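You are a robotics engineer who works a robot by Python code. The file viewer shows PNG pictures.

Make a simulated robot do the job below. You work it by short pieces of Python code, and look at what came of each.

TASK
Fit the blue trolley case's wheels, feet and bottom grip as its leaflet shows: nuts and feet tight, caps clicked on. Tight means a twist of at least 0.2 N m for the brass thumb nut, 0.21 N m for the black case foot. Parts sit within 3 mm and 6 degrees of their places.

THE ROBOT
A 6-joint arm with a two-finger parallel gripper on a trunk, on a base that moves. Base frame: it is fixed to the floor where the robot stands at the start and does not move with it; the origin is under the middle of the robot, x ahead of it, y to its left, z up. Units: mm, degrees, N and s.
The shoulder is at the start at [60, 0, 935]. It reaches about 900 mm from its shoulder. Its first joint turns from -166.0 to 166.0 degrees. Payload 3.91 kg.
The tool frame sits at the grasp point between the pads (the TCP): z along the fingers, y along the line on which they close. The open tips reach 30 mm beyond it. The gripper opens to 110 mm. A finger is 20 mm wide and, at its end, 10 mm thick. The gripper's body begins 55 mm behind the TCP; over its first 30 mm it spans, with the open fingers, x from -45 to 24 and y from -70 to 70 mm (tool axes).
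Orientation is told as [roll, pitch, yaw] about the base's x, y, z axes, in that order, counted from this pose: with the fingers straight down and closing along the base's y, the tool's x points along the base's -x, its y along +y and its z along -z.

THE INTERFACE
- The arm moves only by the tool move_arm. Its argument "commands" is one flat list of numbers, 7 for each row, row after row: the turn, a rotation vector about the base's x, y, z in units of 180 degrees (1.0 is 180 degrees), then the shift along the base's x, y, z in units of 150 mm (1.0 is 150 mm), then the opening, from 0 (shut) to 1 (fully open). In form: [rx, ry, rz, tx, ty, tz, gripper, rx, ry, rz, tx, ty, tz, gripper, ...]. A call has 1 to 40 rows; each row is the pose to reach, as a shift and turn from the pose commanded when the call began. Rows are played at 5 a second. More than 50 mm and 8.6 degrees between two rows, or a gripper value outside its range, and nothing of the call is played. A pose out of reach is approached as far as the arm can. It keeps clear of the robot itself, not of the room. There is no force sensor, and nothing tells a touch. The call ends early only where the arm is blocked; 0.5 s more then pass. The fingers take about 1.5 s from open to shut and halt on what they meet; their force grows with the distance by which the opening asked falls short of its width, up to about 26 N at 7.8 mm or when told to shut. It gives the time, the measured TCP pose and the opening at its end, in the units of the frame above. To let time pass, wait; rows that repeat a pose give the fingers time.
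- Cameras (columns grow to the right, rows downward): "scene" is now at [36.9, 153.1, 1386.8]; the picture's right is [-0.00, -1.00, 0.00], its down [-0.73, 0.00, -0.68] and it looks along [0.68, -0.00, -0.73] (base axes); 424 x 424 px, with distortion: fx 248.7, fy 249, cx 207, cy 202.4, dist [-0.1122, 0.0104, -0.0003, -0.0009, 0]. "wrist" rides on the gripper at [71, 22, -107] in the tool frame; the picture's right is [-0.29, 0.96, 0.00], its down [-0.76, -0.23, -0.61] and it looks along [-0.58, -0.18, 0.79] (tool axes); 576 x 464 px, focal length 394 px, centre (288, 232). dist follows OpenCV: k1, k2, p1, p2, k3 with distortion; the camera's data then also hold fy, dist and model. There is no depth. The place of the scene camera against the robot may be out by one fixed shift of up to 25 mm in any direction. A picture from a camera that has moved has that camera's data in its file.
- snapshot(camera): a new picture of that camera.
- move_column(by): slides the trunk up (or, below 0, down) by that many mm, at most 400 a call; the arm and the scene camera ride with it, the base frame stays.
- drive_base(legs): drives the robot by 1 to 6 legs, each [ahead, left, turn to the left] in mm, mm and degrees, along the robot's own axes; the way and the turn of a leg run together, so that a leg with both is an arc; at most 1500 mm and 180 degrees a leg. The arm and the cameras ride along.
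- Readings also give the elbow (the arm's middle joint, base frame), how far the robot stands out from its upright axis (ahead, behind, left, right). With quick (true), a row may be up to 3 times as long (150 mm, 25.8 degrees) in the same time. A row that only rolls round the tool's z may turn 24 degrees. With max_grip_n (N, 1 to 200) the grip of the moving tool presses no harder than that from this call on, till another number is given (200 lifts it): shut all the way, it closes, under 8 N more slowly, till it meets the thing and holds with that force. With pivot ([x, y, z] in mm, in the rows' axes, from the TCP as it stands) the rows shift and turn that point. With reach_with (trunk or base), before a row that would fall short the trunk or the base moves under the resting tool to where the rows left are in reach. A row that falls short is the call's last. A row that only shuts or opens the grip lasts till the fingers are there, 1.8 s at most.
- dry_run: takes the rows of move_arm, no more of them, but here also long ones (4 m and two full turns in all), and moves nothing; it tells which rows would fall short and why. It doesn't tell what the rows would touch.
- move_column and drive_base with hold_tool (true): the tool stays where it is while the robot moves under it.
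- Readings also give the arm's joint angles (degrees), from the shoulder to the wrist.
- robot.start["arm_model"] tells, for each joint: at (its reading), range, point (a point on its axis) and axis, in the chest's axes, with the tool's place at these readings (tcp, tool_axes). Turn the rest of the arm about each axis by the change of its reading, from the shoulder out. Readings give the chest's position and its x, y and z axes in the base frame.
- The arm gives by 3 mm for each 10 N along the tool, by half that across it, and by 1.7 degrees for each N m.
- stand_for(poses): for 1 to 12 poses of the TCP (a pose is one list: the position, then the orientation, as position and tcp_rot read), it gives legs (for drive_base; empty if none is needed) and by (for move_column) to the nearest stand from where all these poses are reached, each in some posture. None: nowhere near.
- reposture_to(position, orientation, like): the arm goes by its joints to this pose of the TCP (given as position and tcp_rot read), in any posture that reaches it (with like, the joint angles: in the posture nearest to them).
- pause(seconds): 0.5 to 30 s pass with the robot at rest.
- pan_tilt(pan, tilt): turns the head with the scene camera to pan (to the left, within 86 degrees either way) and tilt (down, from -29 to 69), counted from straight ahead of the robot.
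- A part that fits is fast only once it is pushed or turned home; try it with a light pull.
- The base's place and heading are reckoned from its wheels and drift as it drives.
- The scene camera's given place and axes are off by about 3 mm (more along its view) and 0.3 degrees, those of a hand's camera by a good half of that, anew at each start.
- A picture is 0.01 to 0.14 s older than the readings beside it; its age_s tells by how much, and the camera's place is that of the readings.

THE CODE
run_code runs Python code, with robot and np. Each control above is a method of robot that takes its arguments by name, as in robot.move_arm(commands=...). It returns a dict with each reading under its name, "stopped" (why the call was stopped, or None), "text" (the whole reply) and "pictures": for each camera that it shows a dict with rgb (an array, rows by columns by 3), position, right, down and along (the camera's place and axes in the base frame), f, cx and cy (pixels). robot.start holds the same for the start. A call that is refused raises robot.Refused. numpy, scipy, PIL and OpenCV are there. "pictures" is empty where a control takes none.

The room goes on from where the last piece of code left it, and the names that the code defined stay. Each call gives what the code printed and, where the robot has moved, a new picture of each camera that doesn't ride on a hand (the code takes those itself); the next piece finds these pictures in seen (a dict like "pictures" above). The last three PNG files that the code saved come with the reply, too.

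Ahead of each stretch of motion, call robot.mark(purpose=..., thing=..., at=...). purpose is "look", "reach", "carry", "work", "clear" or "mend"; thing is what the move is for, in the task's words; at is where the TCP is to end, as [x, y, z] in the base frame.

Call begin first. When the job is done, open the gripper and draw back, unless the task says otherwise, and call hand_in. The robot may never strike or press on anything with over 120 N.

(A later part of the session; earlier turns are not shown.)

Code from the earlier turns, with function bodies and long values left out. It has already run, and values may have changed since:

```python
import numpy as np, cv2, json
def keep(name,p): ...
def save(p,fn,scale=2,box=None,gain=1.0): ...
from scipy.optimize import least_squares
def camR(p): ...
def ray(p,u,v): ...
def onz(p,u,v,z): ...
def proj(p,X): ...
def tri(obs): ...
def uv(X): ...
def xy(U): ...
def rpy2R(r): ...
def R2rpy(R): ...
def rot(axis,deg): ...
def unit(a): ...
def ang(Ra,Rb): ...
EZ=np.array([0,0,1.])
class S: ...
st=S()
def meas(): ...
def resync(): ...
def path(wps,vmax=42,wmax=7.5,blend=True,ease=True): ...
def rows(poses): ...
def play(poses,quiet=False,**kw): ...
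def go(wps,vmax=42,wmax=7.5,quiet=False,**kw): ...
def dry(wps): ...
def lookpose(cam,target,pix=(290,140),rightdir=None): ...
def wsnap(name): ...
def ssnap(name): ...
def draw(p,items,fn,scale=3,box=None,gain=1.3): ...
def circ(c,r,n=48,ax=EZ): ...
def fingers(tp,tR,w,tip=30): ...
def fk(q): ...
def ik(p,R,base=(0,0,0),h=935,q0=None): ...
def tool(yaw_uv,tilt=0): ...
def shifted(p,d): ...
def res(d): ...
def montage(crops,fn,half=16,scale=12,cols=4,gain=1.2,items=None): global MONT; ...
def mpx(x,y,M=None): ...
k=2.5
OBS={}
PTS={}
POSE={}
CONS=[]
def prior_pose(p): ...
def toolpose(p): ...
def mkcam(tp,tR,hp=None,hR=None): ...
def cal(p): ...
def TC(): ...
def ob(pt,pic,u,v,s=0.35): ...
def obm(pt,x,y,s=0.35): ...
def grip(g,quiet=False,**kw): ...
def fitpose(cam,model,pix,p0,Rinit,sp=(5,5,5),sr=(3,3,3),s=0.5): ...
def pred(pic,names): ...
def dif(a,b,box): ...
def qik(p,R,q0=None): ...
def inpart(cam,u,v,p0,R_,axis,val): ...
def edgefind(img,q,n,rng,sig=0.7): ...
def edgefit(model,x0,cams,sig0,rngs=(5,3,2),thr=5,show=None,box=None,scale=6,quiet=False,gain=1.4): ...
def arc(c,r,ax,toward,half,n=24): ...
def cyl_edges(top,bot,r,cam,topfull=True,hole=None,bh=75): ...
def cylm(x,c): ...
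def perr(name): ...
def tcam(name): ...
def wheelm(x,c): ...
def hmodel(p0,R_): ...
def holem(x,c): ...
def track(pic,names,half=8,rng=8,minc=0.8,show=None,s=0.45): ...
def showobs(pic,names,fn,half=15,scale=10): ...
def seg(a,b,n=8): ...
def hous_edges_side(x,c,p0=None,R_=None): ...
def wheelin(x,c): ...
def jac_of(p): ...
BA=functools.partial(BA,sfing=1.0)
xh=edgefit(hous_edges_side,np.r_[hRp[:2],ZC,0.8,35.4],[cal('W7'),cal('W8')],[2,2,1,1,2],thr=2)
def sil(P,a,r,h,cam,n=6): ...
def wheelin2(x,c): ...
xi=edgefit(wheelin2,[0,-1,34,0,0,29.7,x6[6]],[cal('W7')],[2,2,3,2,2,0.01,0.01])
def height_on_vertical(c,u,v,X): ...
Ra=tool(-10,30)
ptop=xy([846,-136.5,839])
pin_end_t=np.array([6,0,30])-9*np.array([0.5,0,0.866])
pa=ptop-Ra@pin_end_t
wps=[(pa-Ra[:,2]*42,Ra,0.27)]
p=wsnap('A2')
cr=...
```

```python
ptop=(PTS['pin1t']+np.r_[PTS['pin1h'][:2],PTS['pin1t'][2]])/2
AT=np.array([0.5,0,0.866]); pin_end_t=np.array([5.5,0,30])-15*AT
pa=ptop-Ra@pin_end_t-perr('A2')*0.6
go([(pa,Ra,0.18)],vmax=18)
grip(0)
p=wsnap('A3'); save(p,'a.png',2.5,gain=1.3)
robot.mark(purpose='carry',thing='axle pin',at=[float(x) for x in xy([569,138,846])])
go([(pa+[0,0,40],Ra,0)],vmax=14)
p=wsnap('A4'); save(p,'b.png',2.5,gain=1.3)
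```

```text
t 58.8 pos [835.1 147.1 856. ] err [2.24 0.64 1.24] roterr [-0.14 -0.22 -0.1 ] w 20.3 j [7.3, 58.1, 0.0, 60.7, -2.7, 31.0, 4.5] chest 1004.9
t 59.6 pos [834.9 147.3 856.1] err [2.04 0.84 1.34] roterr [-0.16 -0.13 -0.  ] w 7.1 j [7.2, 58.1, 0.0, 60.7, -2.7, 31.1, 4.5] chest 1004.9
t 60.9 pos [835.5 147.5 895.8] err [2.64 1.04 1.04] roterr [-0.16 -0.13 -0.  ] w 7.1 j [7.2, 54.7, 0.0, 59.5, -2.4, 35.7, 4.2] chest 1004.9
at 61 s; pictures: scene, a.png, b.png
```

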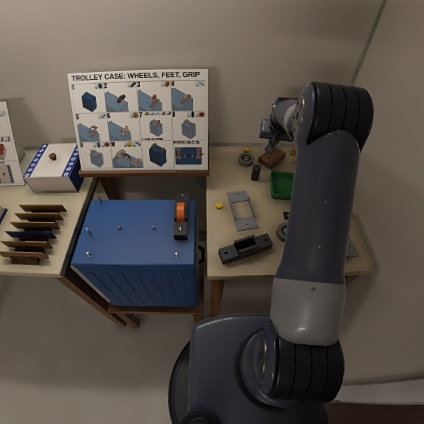

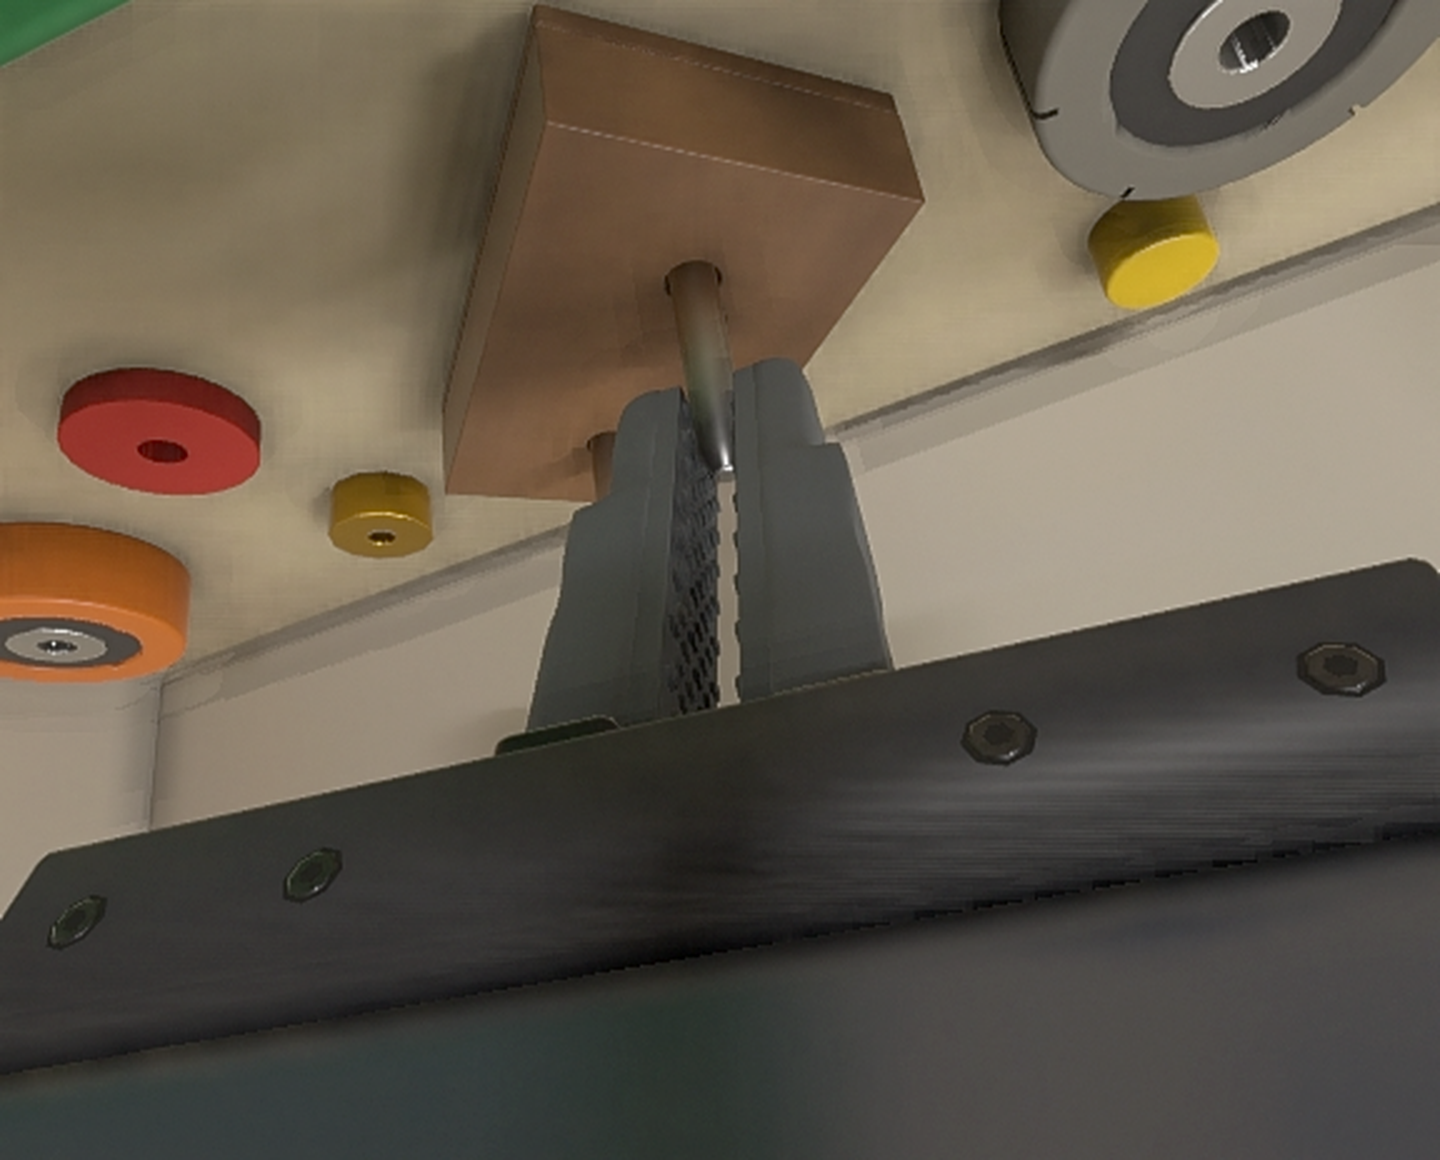

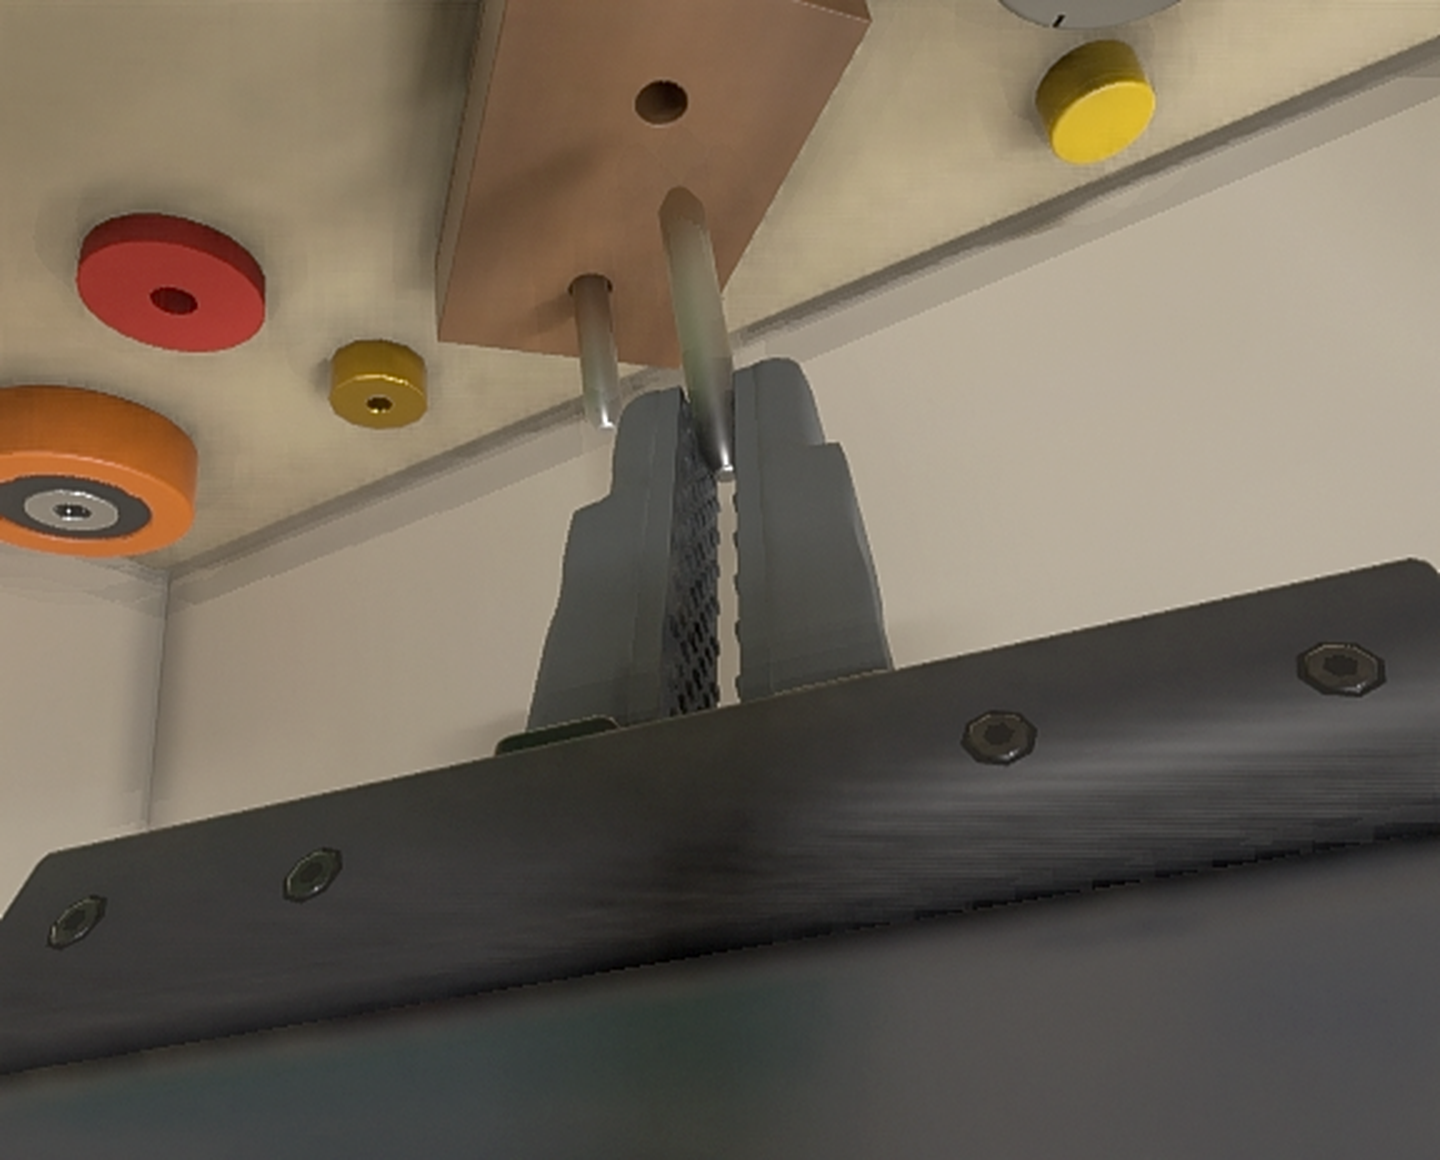

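```python
track('A3',['n1','red2','or2','blk1','blk2','blk3']); track('A4',['n1','red2','or2','blk2','blk3','pin2t'])
montage([('A4',661/k,103/k),('A4',679/k,200/k),('A4',724/k,472/k),('A3',724/k,472/k),('A3',693/k,278/k)],'a.png',half=15,scale=10,cols=5,gain=1.5)
```

```text
trk A3 n1 0.92 [1.5  2.25] A2 
  trk A3 red2 0.99 [2.   2.75] A2 
  trk A3 or2 0.87 [2.5  1.75] A2 
  trk A3 blk1 0.91 [2.25 4.75] A2 
  trk A3 blk2 0.99 [0.75 3.75] A2 
  trk A3 blk3 0.86 [2.5 2.5] A2 
  trk A4 n1 0.95 [1.5  1.75] A3 
  trk A4 red2 0.99 [2. 2.] A3 
  trk A4 or2 0.84 [2.5  1.75] A2 
  trk A4 blk3 0.96 [2.5 2. ] A2 
  trk A4 pin2t 0.69 [1.25 1.75] A1 REJ
at 61 s; pictures: a.png
```

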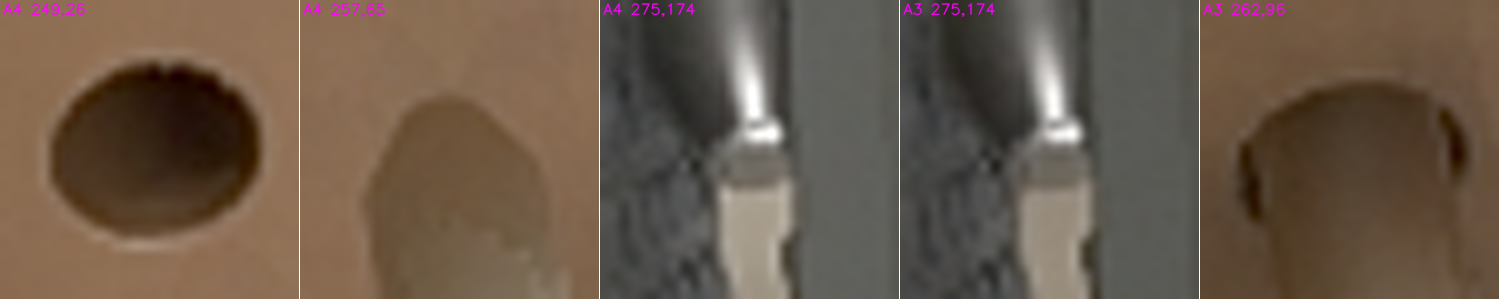

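```python
obm('pin1h',155,150); obm('pin1h',1353,164,0.6)
tipx=mpx(447,122)[1:]; endx=mpx(751,162)[1:]
BA(only=['pin','n1','or2','red2'])
tp,tR=POSE['A3']
hT=tR.T@(PTS['pin1h']-tp); topT=tR.T@(PTS['pin1t']-tp); print('hole in tool',hT,'top in tool',topT,'down',tR.T@-EZ)
def on_axis(cam,u,v,ax,val):
    o,d=ray(cam,u,v); return o+d*(val-o[ax])/d[ax]
print('y=0 plane: tip',on_axis(TC(),*tipx,1,0),'end',on_axis(TC(),*endx,1,0))
def fpin(x):
    e=x[:3]; a=unit([np.sin(x[3]),x[4],np.cos(x[3])]); L=x[5]
    r_=list((proj(TC(),e+a*L)[0]-tipx)/0.6)+list((proj(TC(),e)[0]-endx)/0.6)
    d=hT-e; r_+=list((d-a*(d@a))/0.5)+[e[1]/0.25,x[4]/0.01,(x[3]-np.radians(30))/np.radians(2),((hT-e)@a-36.5)/1.0]
    return r_
o=least_squares(fpin,[-2,0,17,0.52,0,57]); x=o.x; PE=x[:3]; PA=unit([np.sin(x[3]),x[4],np.cos(x[3])]); PL=x[5]
print(PE,np.degrees(x[3:5]),PL,PE+PA*PL,o.fun.round(1))
```

```text
HE [ 2.67 -0.5  -2.26  0.03 -0.07  0.04] f -0.0 dq [-0. -0.  0.  0. -0.  0.] fing [-0.16  0.77 -0.78] chi2 83.1 px 0.15 tool px 0.79 pose rms [0.45 0.41 0.3  0.01 0.02 0.02]
  n1 [ 898.77 -247.78  792.02] [1.01 0.44 0.64]
  pin2t [ 879.64 -170.52  840.36] [2.2  0.42 1.61]
  pin1t [ 845.24 -134.42  840.36] [2.13 0.32 1.63]
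  pin1h [ 844.69 -134.21  803.86] [0.78 0.29 0.78]
  red2 [ 846.28 -260.25  787.3 ] [1.24 0.8  1.01]
  or2 [ 878.04 -337.28  802.08] [1.43 1.05 0.8 ]
  pin2h [ 879.28 -170.3   803.82] [1.07 0.42 0.8 ]
hole in tool [18.11 -0.15 48.98] top in tool [-0.71 -0.33 17.7 ] down [0.5  0.   0.86]
y=0 plane: tip [27.45  0.   66.14] end [ 0.47  0.   15.59]
[-0.25 -0.11 16.85] [29.71  0.13] 56.17680677049869 [27.59  0.01 65.64] [-0.2  0.   0.4 -0.2  0.  -0.2 -0.  -0.4  0.2 -0.1  0.5]
at 61 s; pictures: none, as the robot has not moved
```

```python
def refit_housing(pics,x0):
    return edgefit(hous_edges_side,x0,[cal(n) for n in pics],[2,2,1,1,2],thr=2)
xh=refit_housing(['W7','W8'],xh); hRp=xh[:3].copy(); hRR=rot(EZ,19+xh[3]); print(uv(hRp))
xi=edgefit(wheelin2,xi,[cal('W7'),cal('W8')],[2,2,3,2,2,0.01,0.01])
PT=PE+PA*PL
Rap=tool(-90+xh[3],-(90-np.degrees(np.arctan2(PA[0],PA[2]))))
print('axis',hRR.T@Rap@PA)
aim=np.array([-0.55,0,xh[4]-0.8])
def pinpose(ytip): return hRp+hRR@(aim+[0,ytip,0])-Rap@PT
pp=pinpose(-18.8-10)
wps=[(xy([800,-120,945]),tool(-16,22),0),(xy([660,-10,935]),tool(-55,-22),0),(pp+xy([0,-14,28]),Rap,0),(pp,Rap,0,15)]
dry(wps); go(wps)
p=wsnap('A5'); save(p,'b.png',2.5,gain=1.3)
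track('A5',['sR1t','sR2t','fRt','gRt'])
```

```text
edgefit [480.49 353.17 801.87   0.77  35.45] n 188 med 0.39 inl 0.83
[569.29 177.5  801.87]
edgefit [-1.46 -0.28 33.15  0.66 -0.68 29.7  10.37] n 131 med 0.18 inl 0.92
axis [ 0.  1. -0.]
20 every row is in reach
t 65.3 pos [514.3 259.  845.7] err [ 0.69 -0.36  0.62] roterr [ 0.08  0.08 -0.38] w 7.1 j [8.3, 51.8, 0.0, 98.0, 66.9, 69.1, 32.3] chest 1004.9
  trk A5 sR2t 0.26 [-8.  8.] H8 REJ
  trk A5 fRt 0.83 [1.5  0.25] W8
at 65 s; pictures: scene, b.png
```

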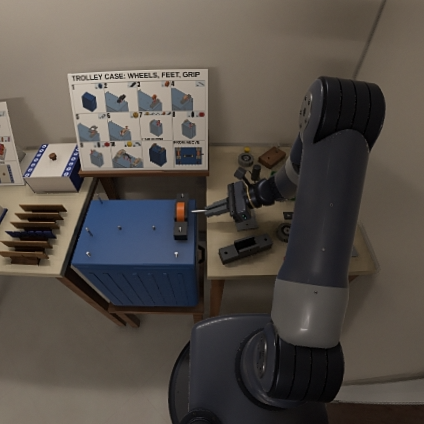

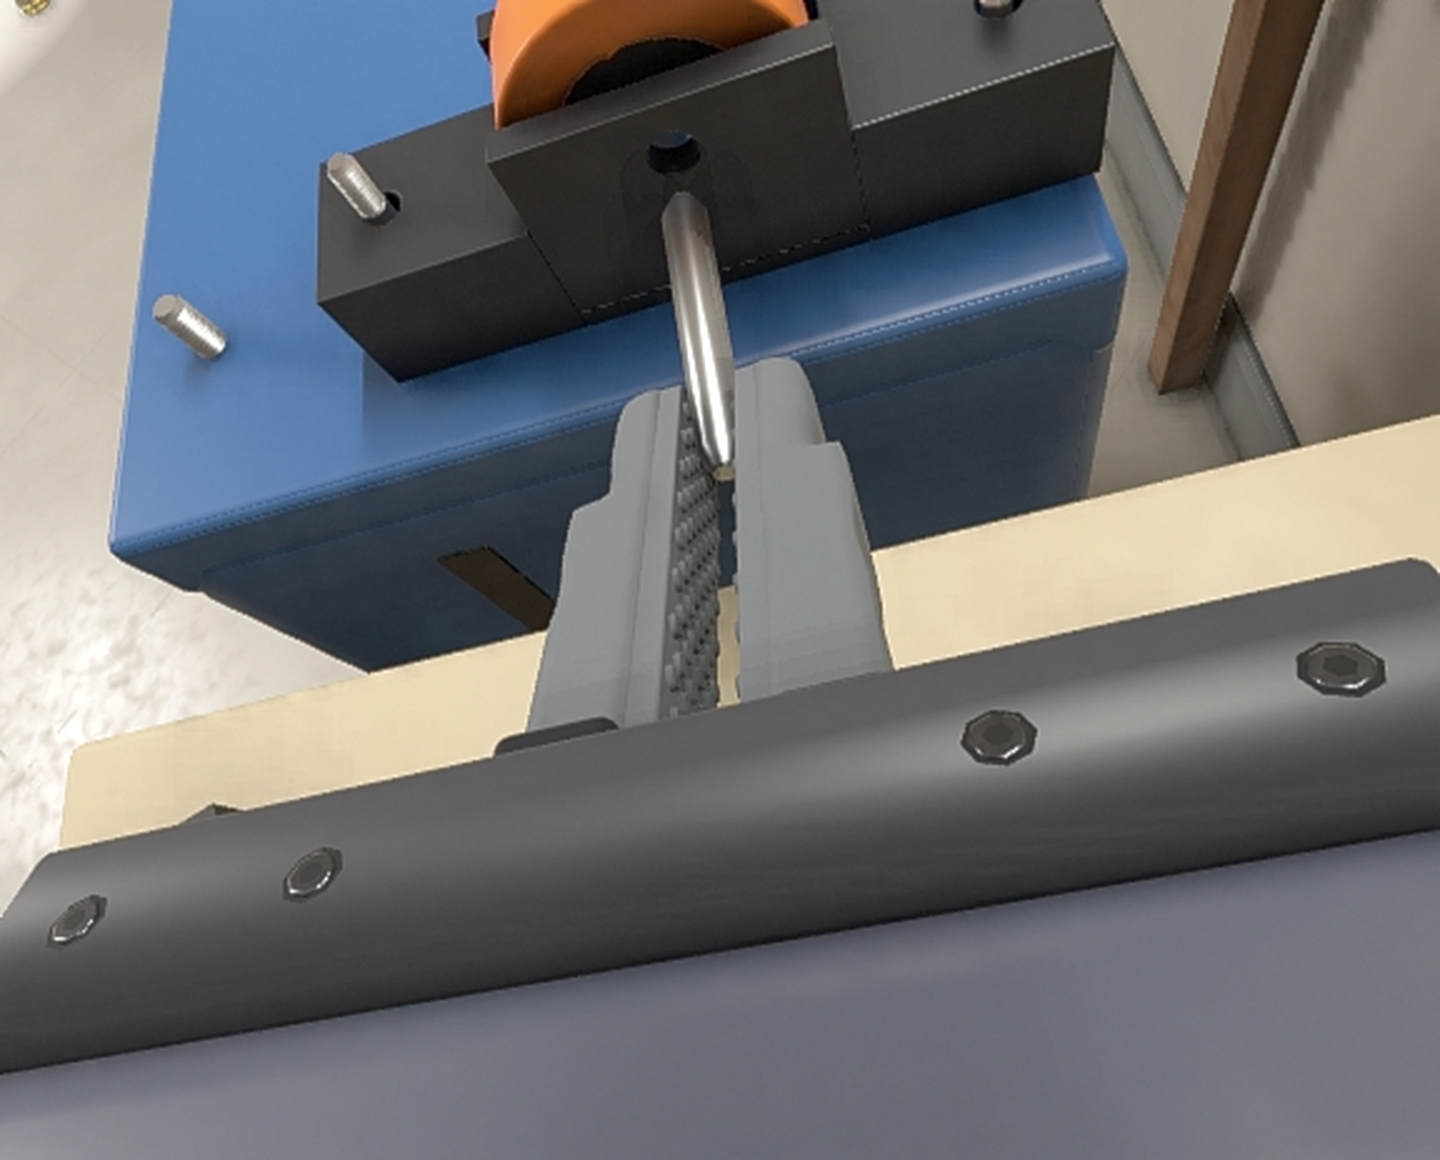

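```python
montage([('A4',685/k,225/k),('A5',685/k,225/k),('A5',340/k,165/k,[([PTS['sR2t']],(255,0,0))]),('A4',715/k,440/k),('A5',715/k,440/k),('A5',673/k,152/k)],'a.png',half=24,scale=10,cols=3,gain=1.7)
```

```text
at 65 s; pictures: a.png
```

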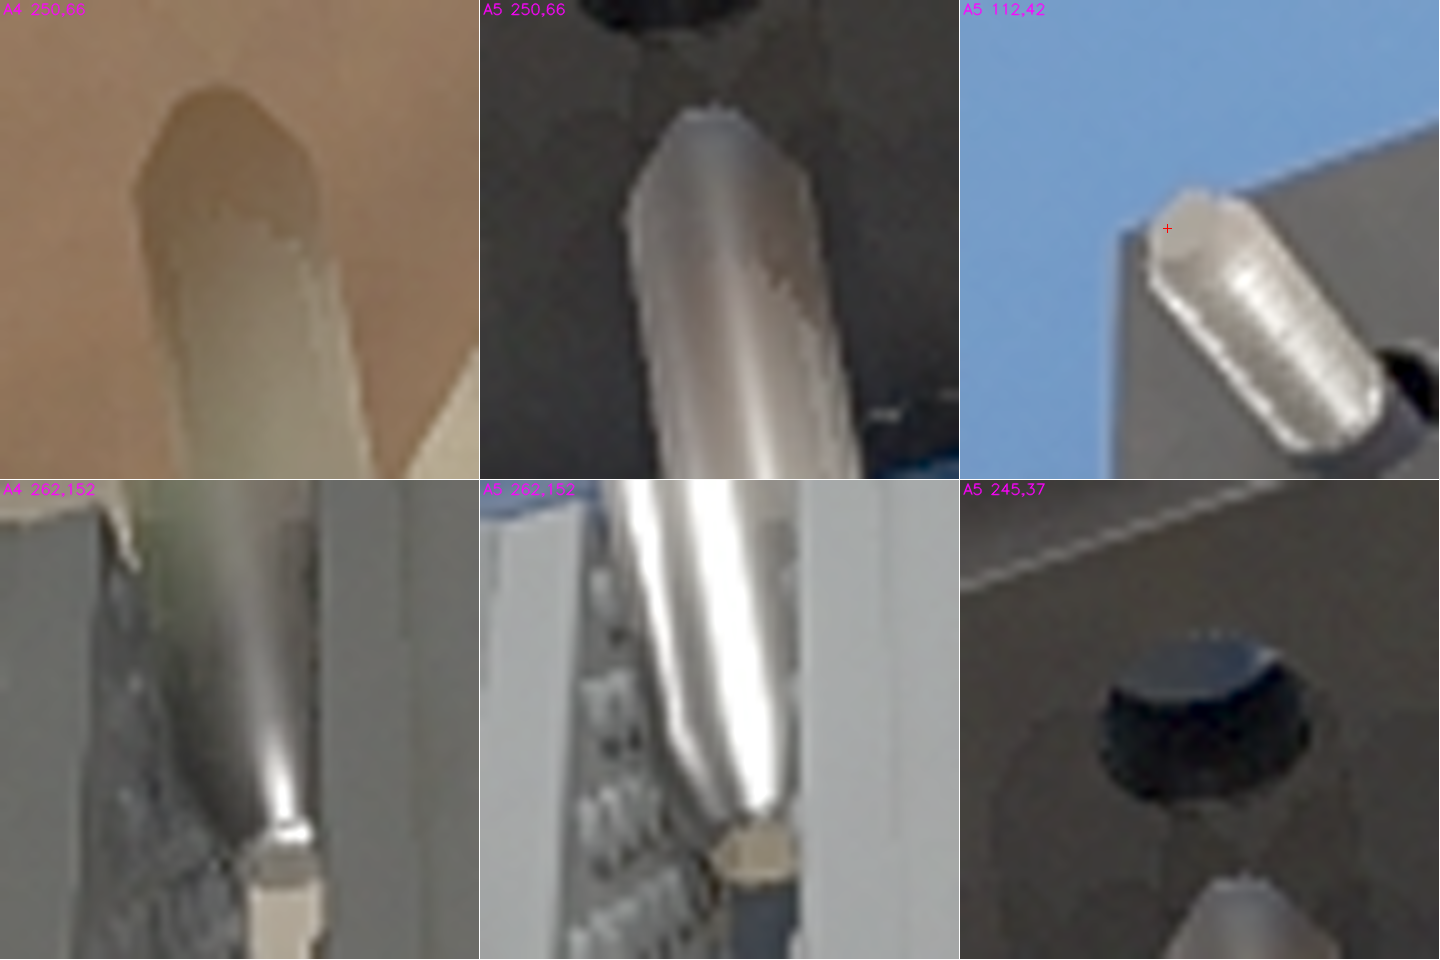

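```python
obm('sR2t',1184,227,0.6)
BA(only=['sR'])
def pin_rot(deg):
    Rr=rot([0,1,0],deg); piv=PE+PA*10
    return piv+Rr@(PE-piv),Rr@PA
t0=proj(TC(),PT)[0]
for dg in(-1,-2,-3,-4):
    e,a=pin_rot(dg); print(dg,proj(TC(),e+a*PL)[0]-t0,proj(TC(),e)[0]-proj(TC(),PE)[0])
def hous_edges_side2(x,c):
    R_=rot(EZ,19+x[3]); p0=x[:3]
    E=[([-29,-18.8,46],[29,-18.8,46],16),([-29,-12.2,46],[29,-12.2,46],10),([30.8,-18.8,46],[30.8,-12.2,46],3),([-30.8,-18.8,46],[-30.8,-12.2,46],3),
       ([76.6,-18.8,29],[76.6,-18.8,0],6),([-76.6,-18.8,29],[-76.6,-18.8,0],6),([-76.6,-18.8,29],[-76.6,18.8,29],8),([-76.6,-18.8,29],[-31,-18.8,29],8),([76.6,-18.8,29],[31,-18.8,29],8),([-30.8,-18.8,46],[-30.8,-18.8,29],4),([-76,-18.8,0],[-15,-18.8,0],8),([76,-18.8,0],[15,-18.8,0],8),([-60,18.8,29],[-35,18.8,29],5)]
    L=[p0+seg(np.array(a),np.array(b),n)@R_.T for a,b,n in E]
    L.append(arc(p0+R_@[0,-18.8,x[4]],4.5,R_[:,1],p0+[0,0,100],175,24))
    return L
xh5=edgefit(hous_edges_side2,xh,[cal('A5')],[2,2,1,1,1],thr=2,show='a.png',gain=2); print(uv(xh5[:3]),uv(xh[:3]))
tp,tR=POSE['A5']; print('pose err',uv(tp-st.p))
e,a=pin_rot(-2.2)
for X in (xh,xh5):
    R_=rot(EZ,19+X[3]); print('tip rel hole',R_.T@(tp+tR@(e+a*PL)-X[:3])-[0,-18.8,X[4]],'dir',R_.T@tR@a*57.3)
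```

```text
HE [ 2.6  -0.48 -2.29  0.04 -0.06  0.04] f -0.0 dq [-0.  0. -0.  0. -0.  0.] fing [-0.17  0.75 -0.85] chi2 85.0 px 0.15 tool px 0.79 pose rms [0.45 0.4  0.3  0.01 0.02 0.02]
  sR2t [506.65 175.72 843.98] [0.23 0.24 0.38]
  sR1t [630.73 177.41 843.98] [0.22 0.26 0.37]
  sR2b [506.38 176.05 800.46] [0.9  0.48 2.92]
-1 [0.54 1.34] [-0.12 -0.22]
-2 [1.09 2.7 ] [-0.23 -0.44]
-3 [1.63 4.06] [-0.35 -0.67]
-4 [2.17 5.44] [-0.47 -0.91]
edgefit [480.65 353.25 800.98   0.76  36.32] n 117 med 0.46 inl 0.71
[569.47 177.52 800.98] [569.29 177.5  801.87]
pose err [0.11 0.51 1.06]
tip rel hole [-0.09 -9.51 -1.39] dir [ 0.42 57.26 -2.1 ]
tip rel hole [-0.27 -9.53 -1.37] dir [ 0.41 57.26 -2.1 ]
at 65 s; pictures: a.png
```

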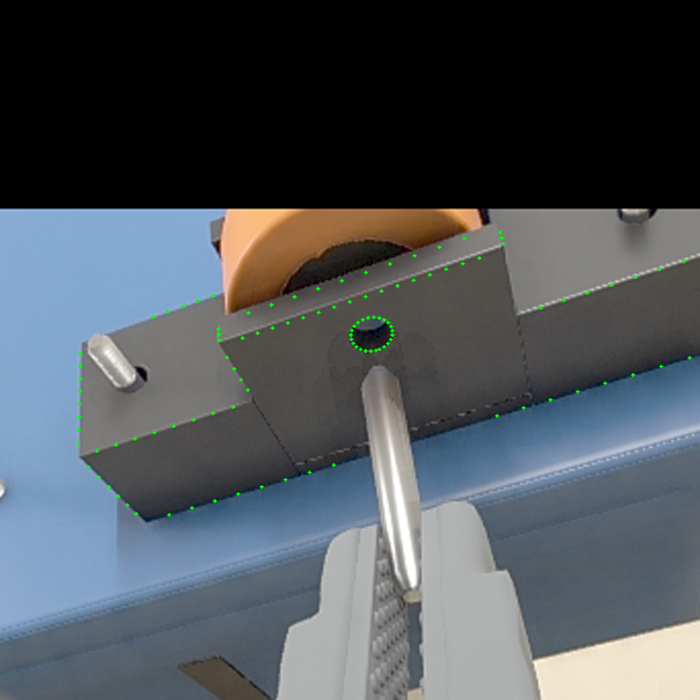

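```python
e,a=pin_rot(-1.8); tipT=e+a*PL
robot.mark(purpose='work',thing='axle pin',at=[float(x) for x in st.p+hRR@[0,47,0]])
tipW=st.p+st.R@tipT
Rn=rot(hRR[:,0],1.6)@rot(EZ,0.3)@st.R
print(hRR.T@Rn@a*57.3)
def at_tip(d): return tipW+hRR@np.array([-0.3,d,0.3])-Rn@tipT
go([(at_tip(5),Rn,0,5),(at_tip(23),Rn,0,6)])
p=wsnap('A6'); save(p,'b.png',2.5,gain=1.4)
montage([('A5',715/k,440/k),('A6',715/k,440/k)],'a.png',half=24,scale=10,cols=2,gain=1.3)
```

```text
[-0.17 57.3  -0.2 ]
t 66.8 pos [508.  280.5 844.7] err [ 2.02 -0.29  1.3 ] roterr [-0.05  0.14 -0.1 ] w 7.1 j [5.5, 52.6, 0.0, 97.9, 69.9, 69.0, 31.7] chest 1004.9
at 67 s; pictures: scene, b.png, a.png
```

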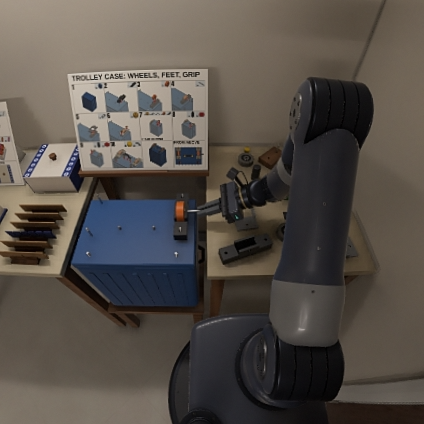

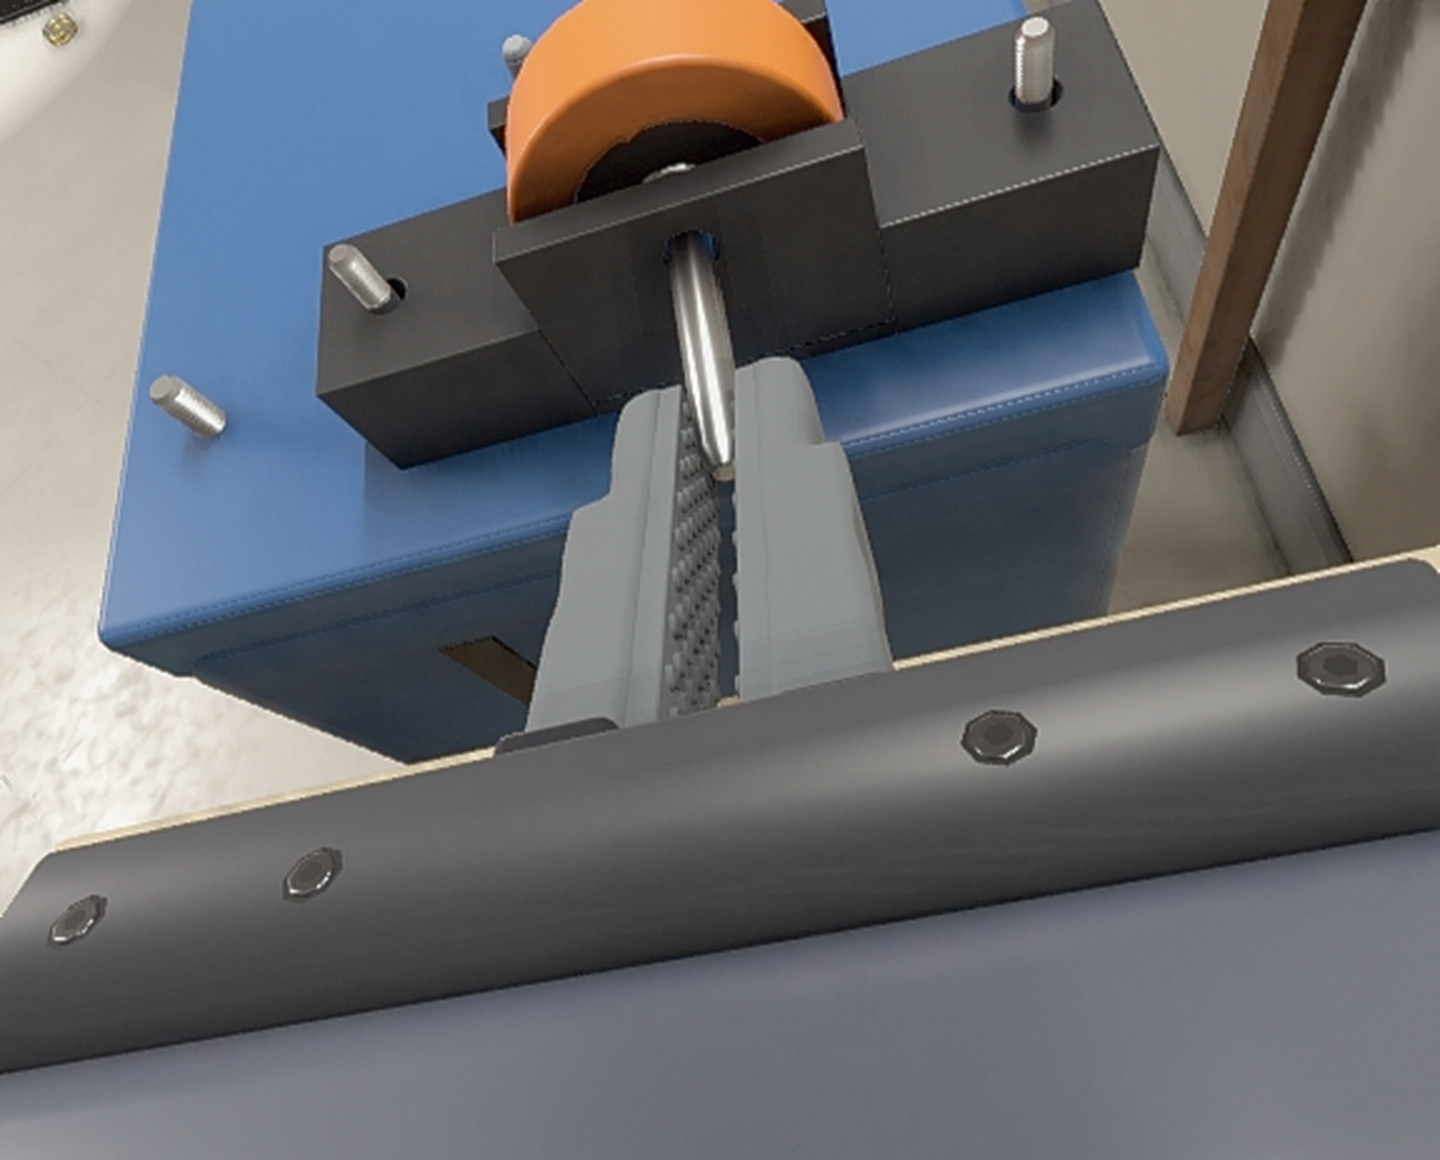

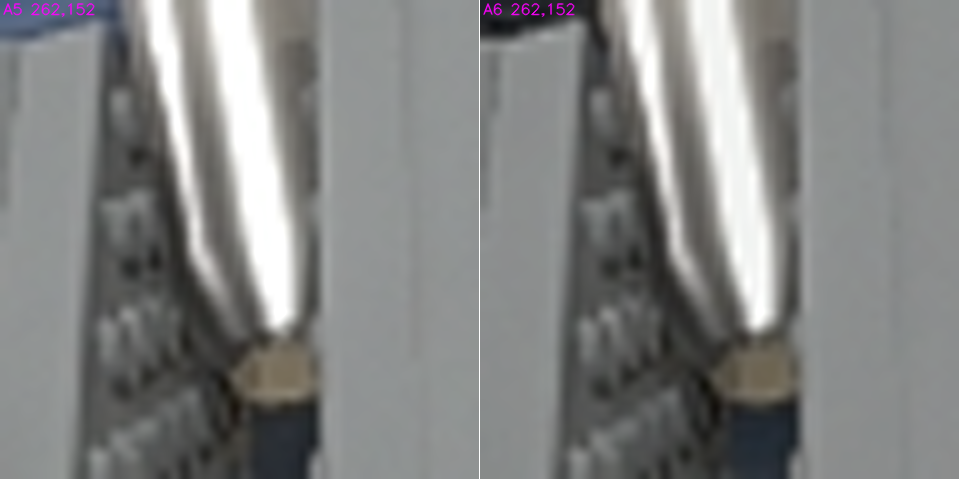

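```python
go([(at_tip(47.0)+[0,0,0.3],Rn,0,7)])
p=wsnap('A7'); save(p,'b.png',2.5,gain=1.4)
montage([('A5',715/k,440/k),('A7',715/k,440/k)],'a.png',half=24,scale=10,cols=2,gain=1.3)
```

```text
t 68.1 pos [498.2 304.  845.3] err [0.34 0.63 1.6 ] roterr [-0.05  0.14 -0.1 ] w 7.1 j [2.0, 52.4, 0.0, 98.4, 72.8, 67.2, 32.1] chest 1004.9
at 68 s; pictures: scene, b.png, a.png
```

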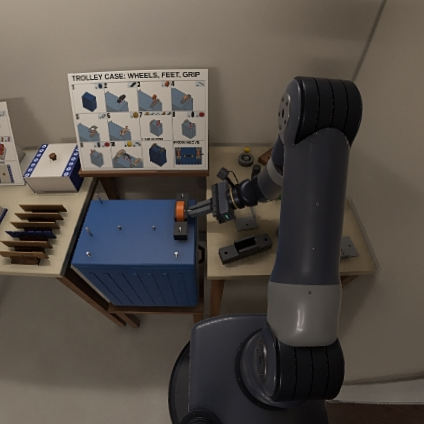

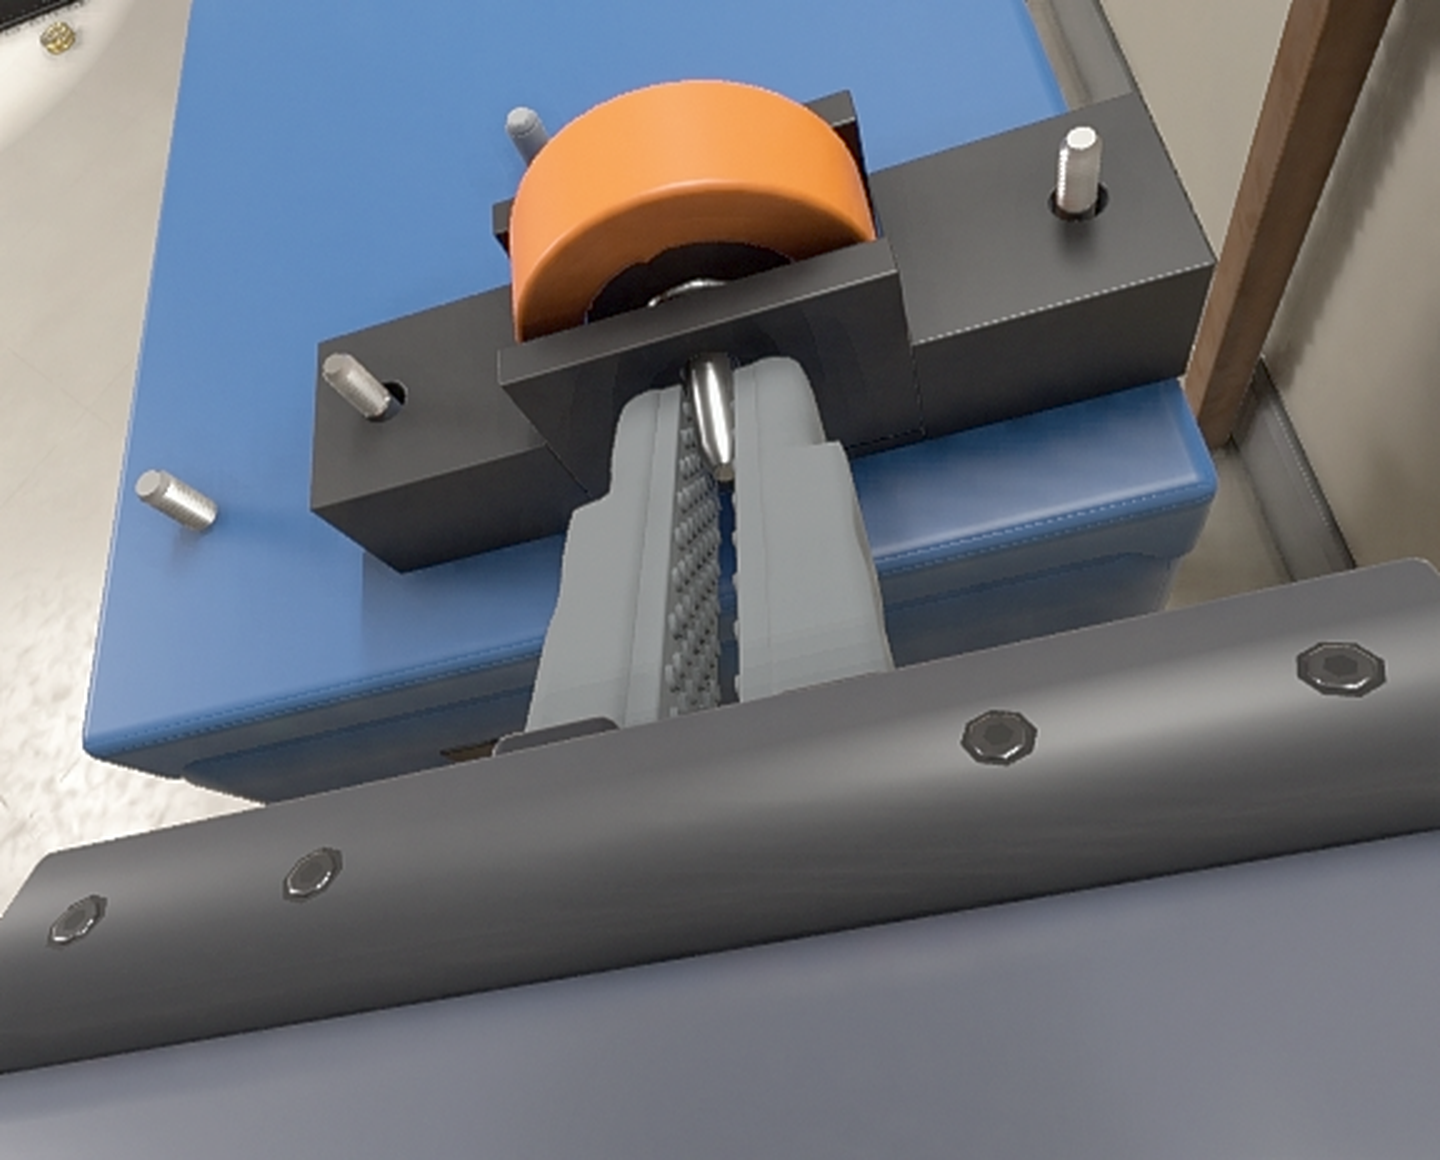

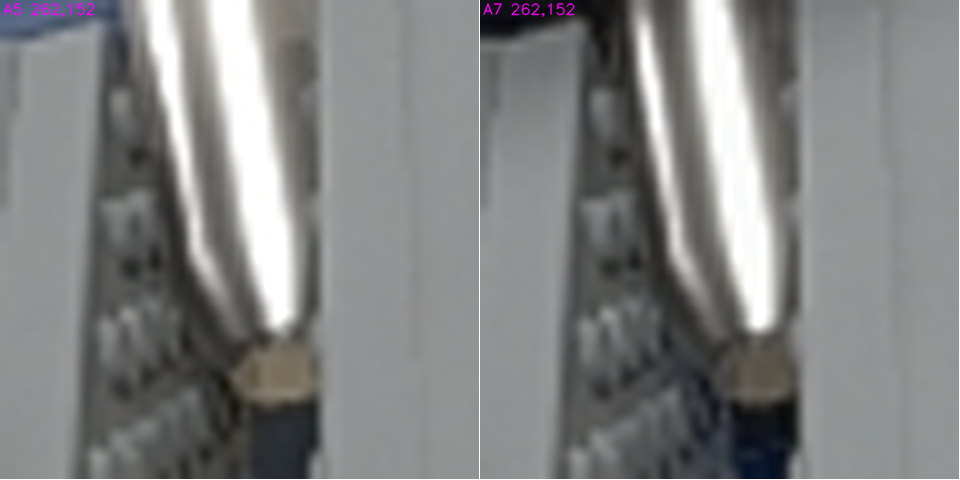

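```python
track('A6',['sR1t','sR2t','fRt']); track('A7',['sR1t','sR2t','fRt','gRt'])
BA(only=['sR1'])
xh7=edgefit(hous_edges_side2,xh5,[cal('A7')],[2,2,0.3,1,0.3],thr=2); print(uv(xh7[:3]))
hRp=xh7[:3].copy(); hRR=rot(EZ,19+xh7[3])
tp,tR=POSE['A7']; pe=hRR.T@(tp+tR@e-hRp); print('pin end in housing',pe); er=tp-st.p
Cc=np.array([3.5,2.5,30])
def push_at(y): return hRp+hRR@[pe[0],y,pe[2]-0.3]-Rn@Cc-er
grip(0.125)
go([(st.p+hRR@[0,-14,0],Rn,0.125,12),(push_at(pe[1]-4.5),Rn,0.10,10)])
grip(0)
go([(push_at(-PL/2-0.8),Rn,0,5)])
p=wsnap('A8'); save(p,'a.png',2.5,gain=1.4)
```

```text
trk A6 sR1t 0.87 [2.75 1.5 ] W8 
  trk A6 sR2t 0.84 [2.   0.75] A5 
  trk A6 fRt 0.97 [1.5 1. ] A5 
  trk A7 sR1t 0.95 [ 0.5 -0.5] W8 
  trk A7 sR2t 0.8 [-1.5  -1.25] A6 
  trk A7 fRt 0.91 [-1.5  0. ] A6 
  trk A7 gRt 0.97 [-0.75 -0.75] W7 
HE [ 2.56 -0.5  -2.2   0.05 -0.06  0.02] f -0.0 dq [-0. -0. -0.  0. -0.  0.] fing [-0.18  0.72 -0.86] chi2 95.2 px 0.15 tool px 0.76 pose rms [0.47 0.4  0.33 0.01 0.02 0.02]
  sR1t [630.83 177.36 843.86] [0.2  0.25 0.34]
edgefit [480.51 353.15 801.14   0.74  34.15] n 112 med 0.81 inl 0.5
[569.31 177.47 801.14]
pin end in housing [ -0.35 -37.51  36.23]
t 68.7 pos [499.1 304.3 843.6] err [ 1.24  0.93 -0.1 ] roterr [ 0.11  0.   -0.06] w 13.8 j [1.9, 52.6, 0.0, 98.4, 73.0, 67.1, 31.6] chest 1004.8
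t 69.8 pos [503.7 286.2 846.2] err [ 2.18  0.52 -0.39] roterr [-0.09 -0.02 -0.07] w 10.7 j [4.5, 52.2, 0.0, 98.4, 70.7, 68.4, 31.6] chest 1004.9
t 70.4 pos [503.3 286.4 846.5] err [ 1.78  0.72 -0.09] roterr [-0.11  0.02 -0.08] w 0.0 j [4.5, 52.1, 0.0, 98.5, 70.7, 68.4, 31.7] chest 1004.9
t 71.6 pos [497.7 299.9 848.4] err [0.61 1.87 1.81] roterr [-0.11  0.02 -0.08] w 0.0 j [2.7, 51.9, 0.0, 98.9, 72.1, 67.5, 31.8] chest 1004.9
at 72 s; pictures: scene, a.png
```

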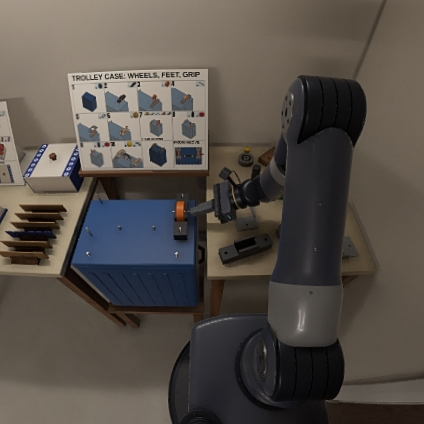

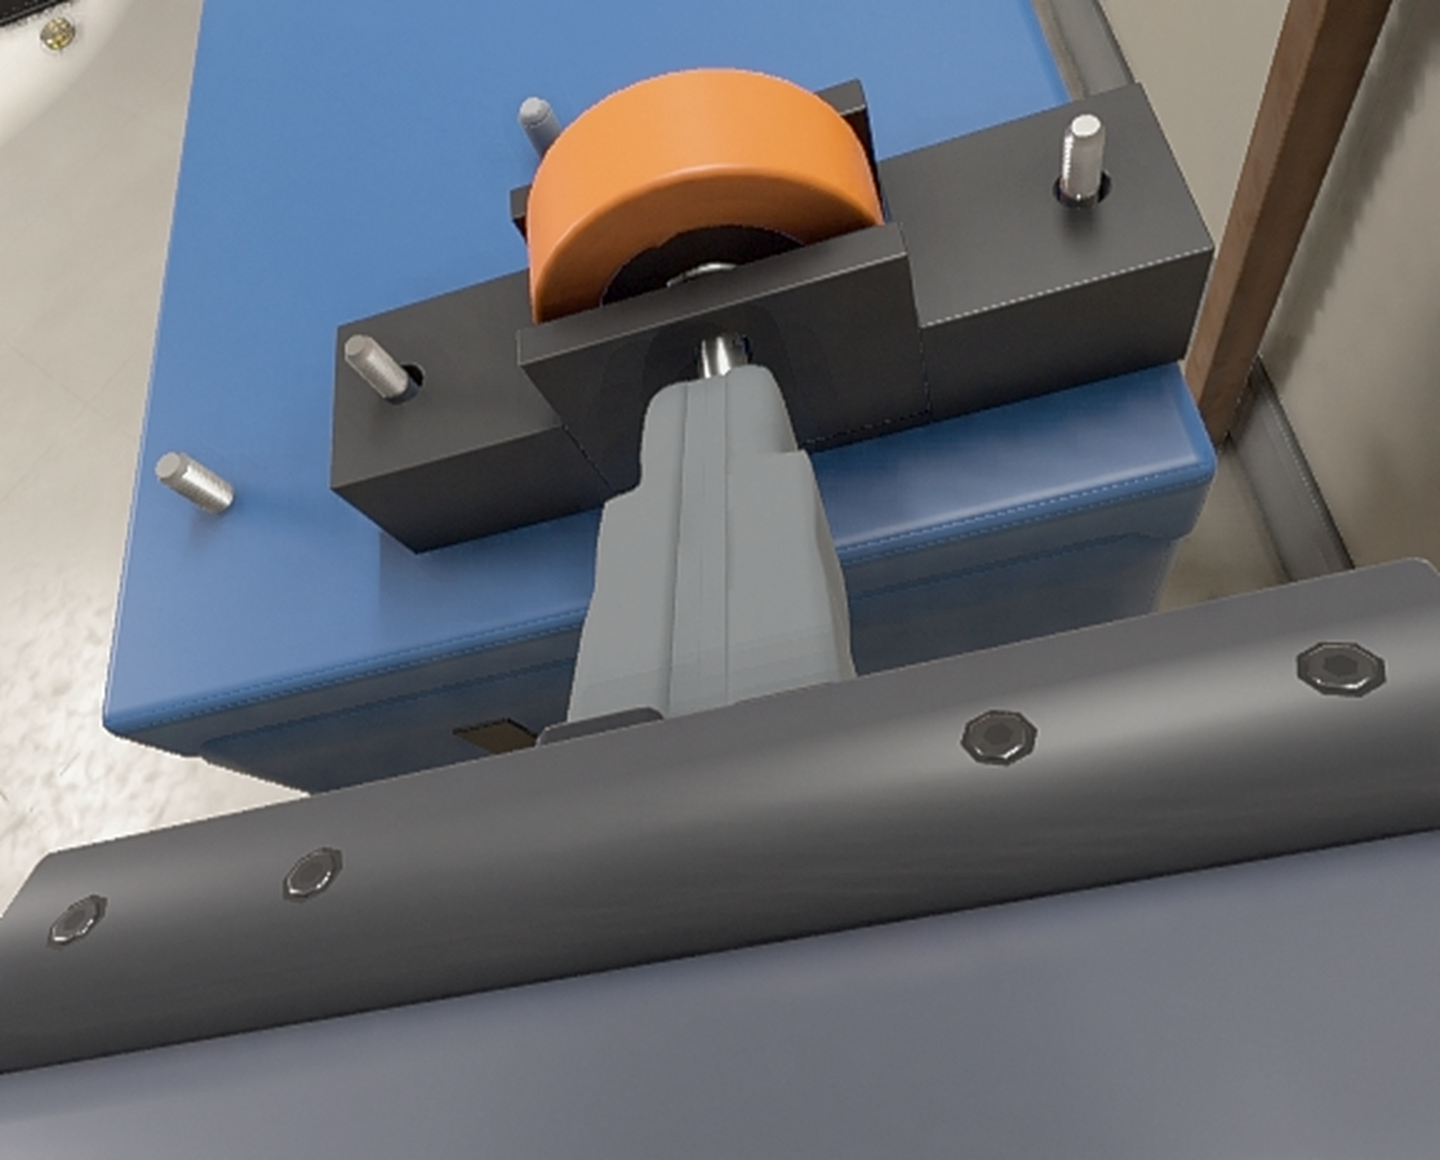

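```python
robot.mark(purpose='clear',thing='axle pin',at=[float(x) for x in st.p+hRR@[0,-25,12]])
go([(st.p+hRR@[0,-12,0],Rn,0,12),(st.p+hRR@[0,-25,12],Rn,0.15,15)])
p=wsnap('A9'); save(p,'a.png',2.5,gain=1.4)
track('A9',['sR1t','sR2t','fRt','gRt']); BA(only=['plA'])
def hedges(x,c):
    L=hous_edges_side2(np.r_[x,36.2],c)[:-1]
    return L
xh9=edgefit(hedges,xh7[:4],[cal('A9')],[2,2,0.3,1],thr=2); print(uv(xh9[:3]))
montage([('A9',*proj(cal('A9'),hRp+hRR@[0,-24,35.5])[0],[(circ(hRp+hRR@[-0.3,-28.1,35.3],1.5,ax=hRR[:,1]),(0,255,0)),(circ(hRp+hRR@[0,-18.8,36.2],4.5,ax=hRR[:,1]),(255,0,0))])],'b.png',half=30,scale=12,cols=1,gain=1.5)
```

```text
t 73.0 pos [505.9 274.7 859.9] err [0.37 0.2  1.31] roterr [-0.12  0.06 -0.09] w 16.0 j [6.2, 50.3, 0.0, 98.8, 68.8, 69.7, 33.0] chest 1004.9
  trk A9 sR1t 0.97 [-0.25  0.25] A7 
  trk A9 sR2t 0.87 [-1.25 -0.25] A6 
  trk A9 fRt 0.97 [-0.75  0.5 ] A6 
  trk A9 gRt 0.98 [-0.5   0.25] A7 
HE [ 2.58 -0.51 -2.17  0.05 -0.06  0.02] f -0.0 dq [-0. -0. -0.  0. -0.  0.] fing [-0.17  0.72 -0.82] chi2 98.2 px 0.15 tool px 0.75 pose rms [0.46 0.4  0.33 0.01 0.02 0.02]
  plA_h [678.79  -3.74 784.41] [0.4  0.37 0.53]
  plA_c [687.81  32.07 784.37] [0.43 0.34 0.56]
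  plA_c2 [699.14 -34.28 784.38] [0.5  0.44 0.57]
  plA_h2 [556.37 -24.51 784.41] [0.43 0.53 0.57]
edgefit [480.53 353.33 800.97   0.7 ] n 91 med 0.48 inl 0.64
[569.39 177.63 800.97]
at 73 s; pictures: scene, a.png, b.png
```

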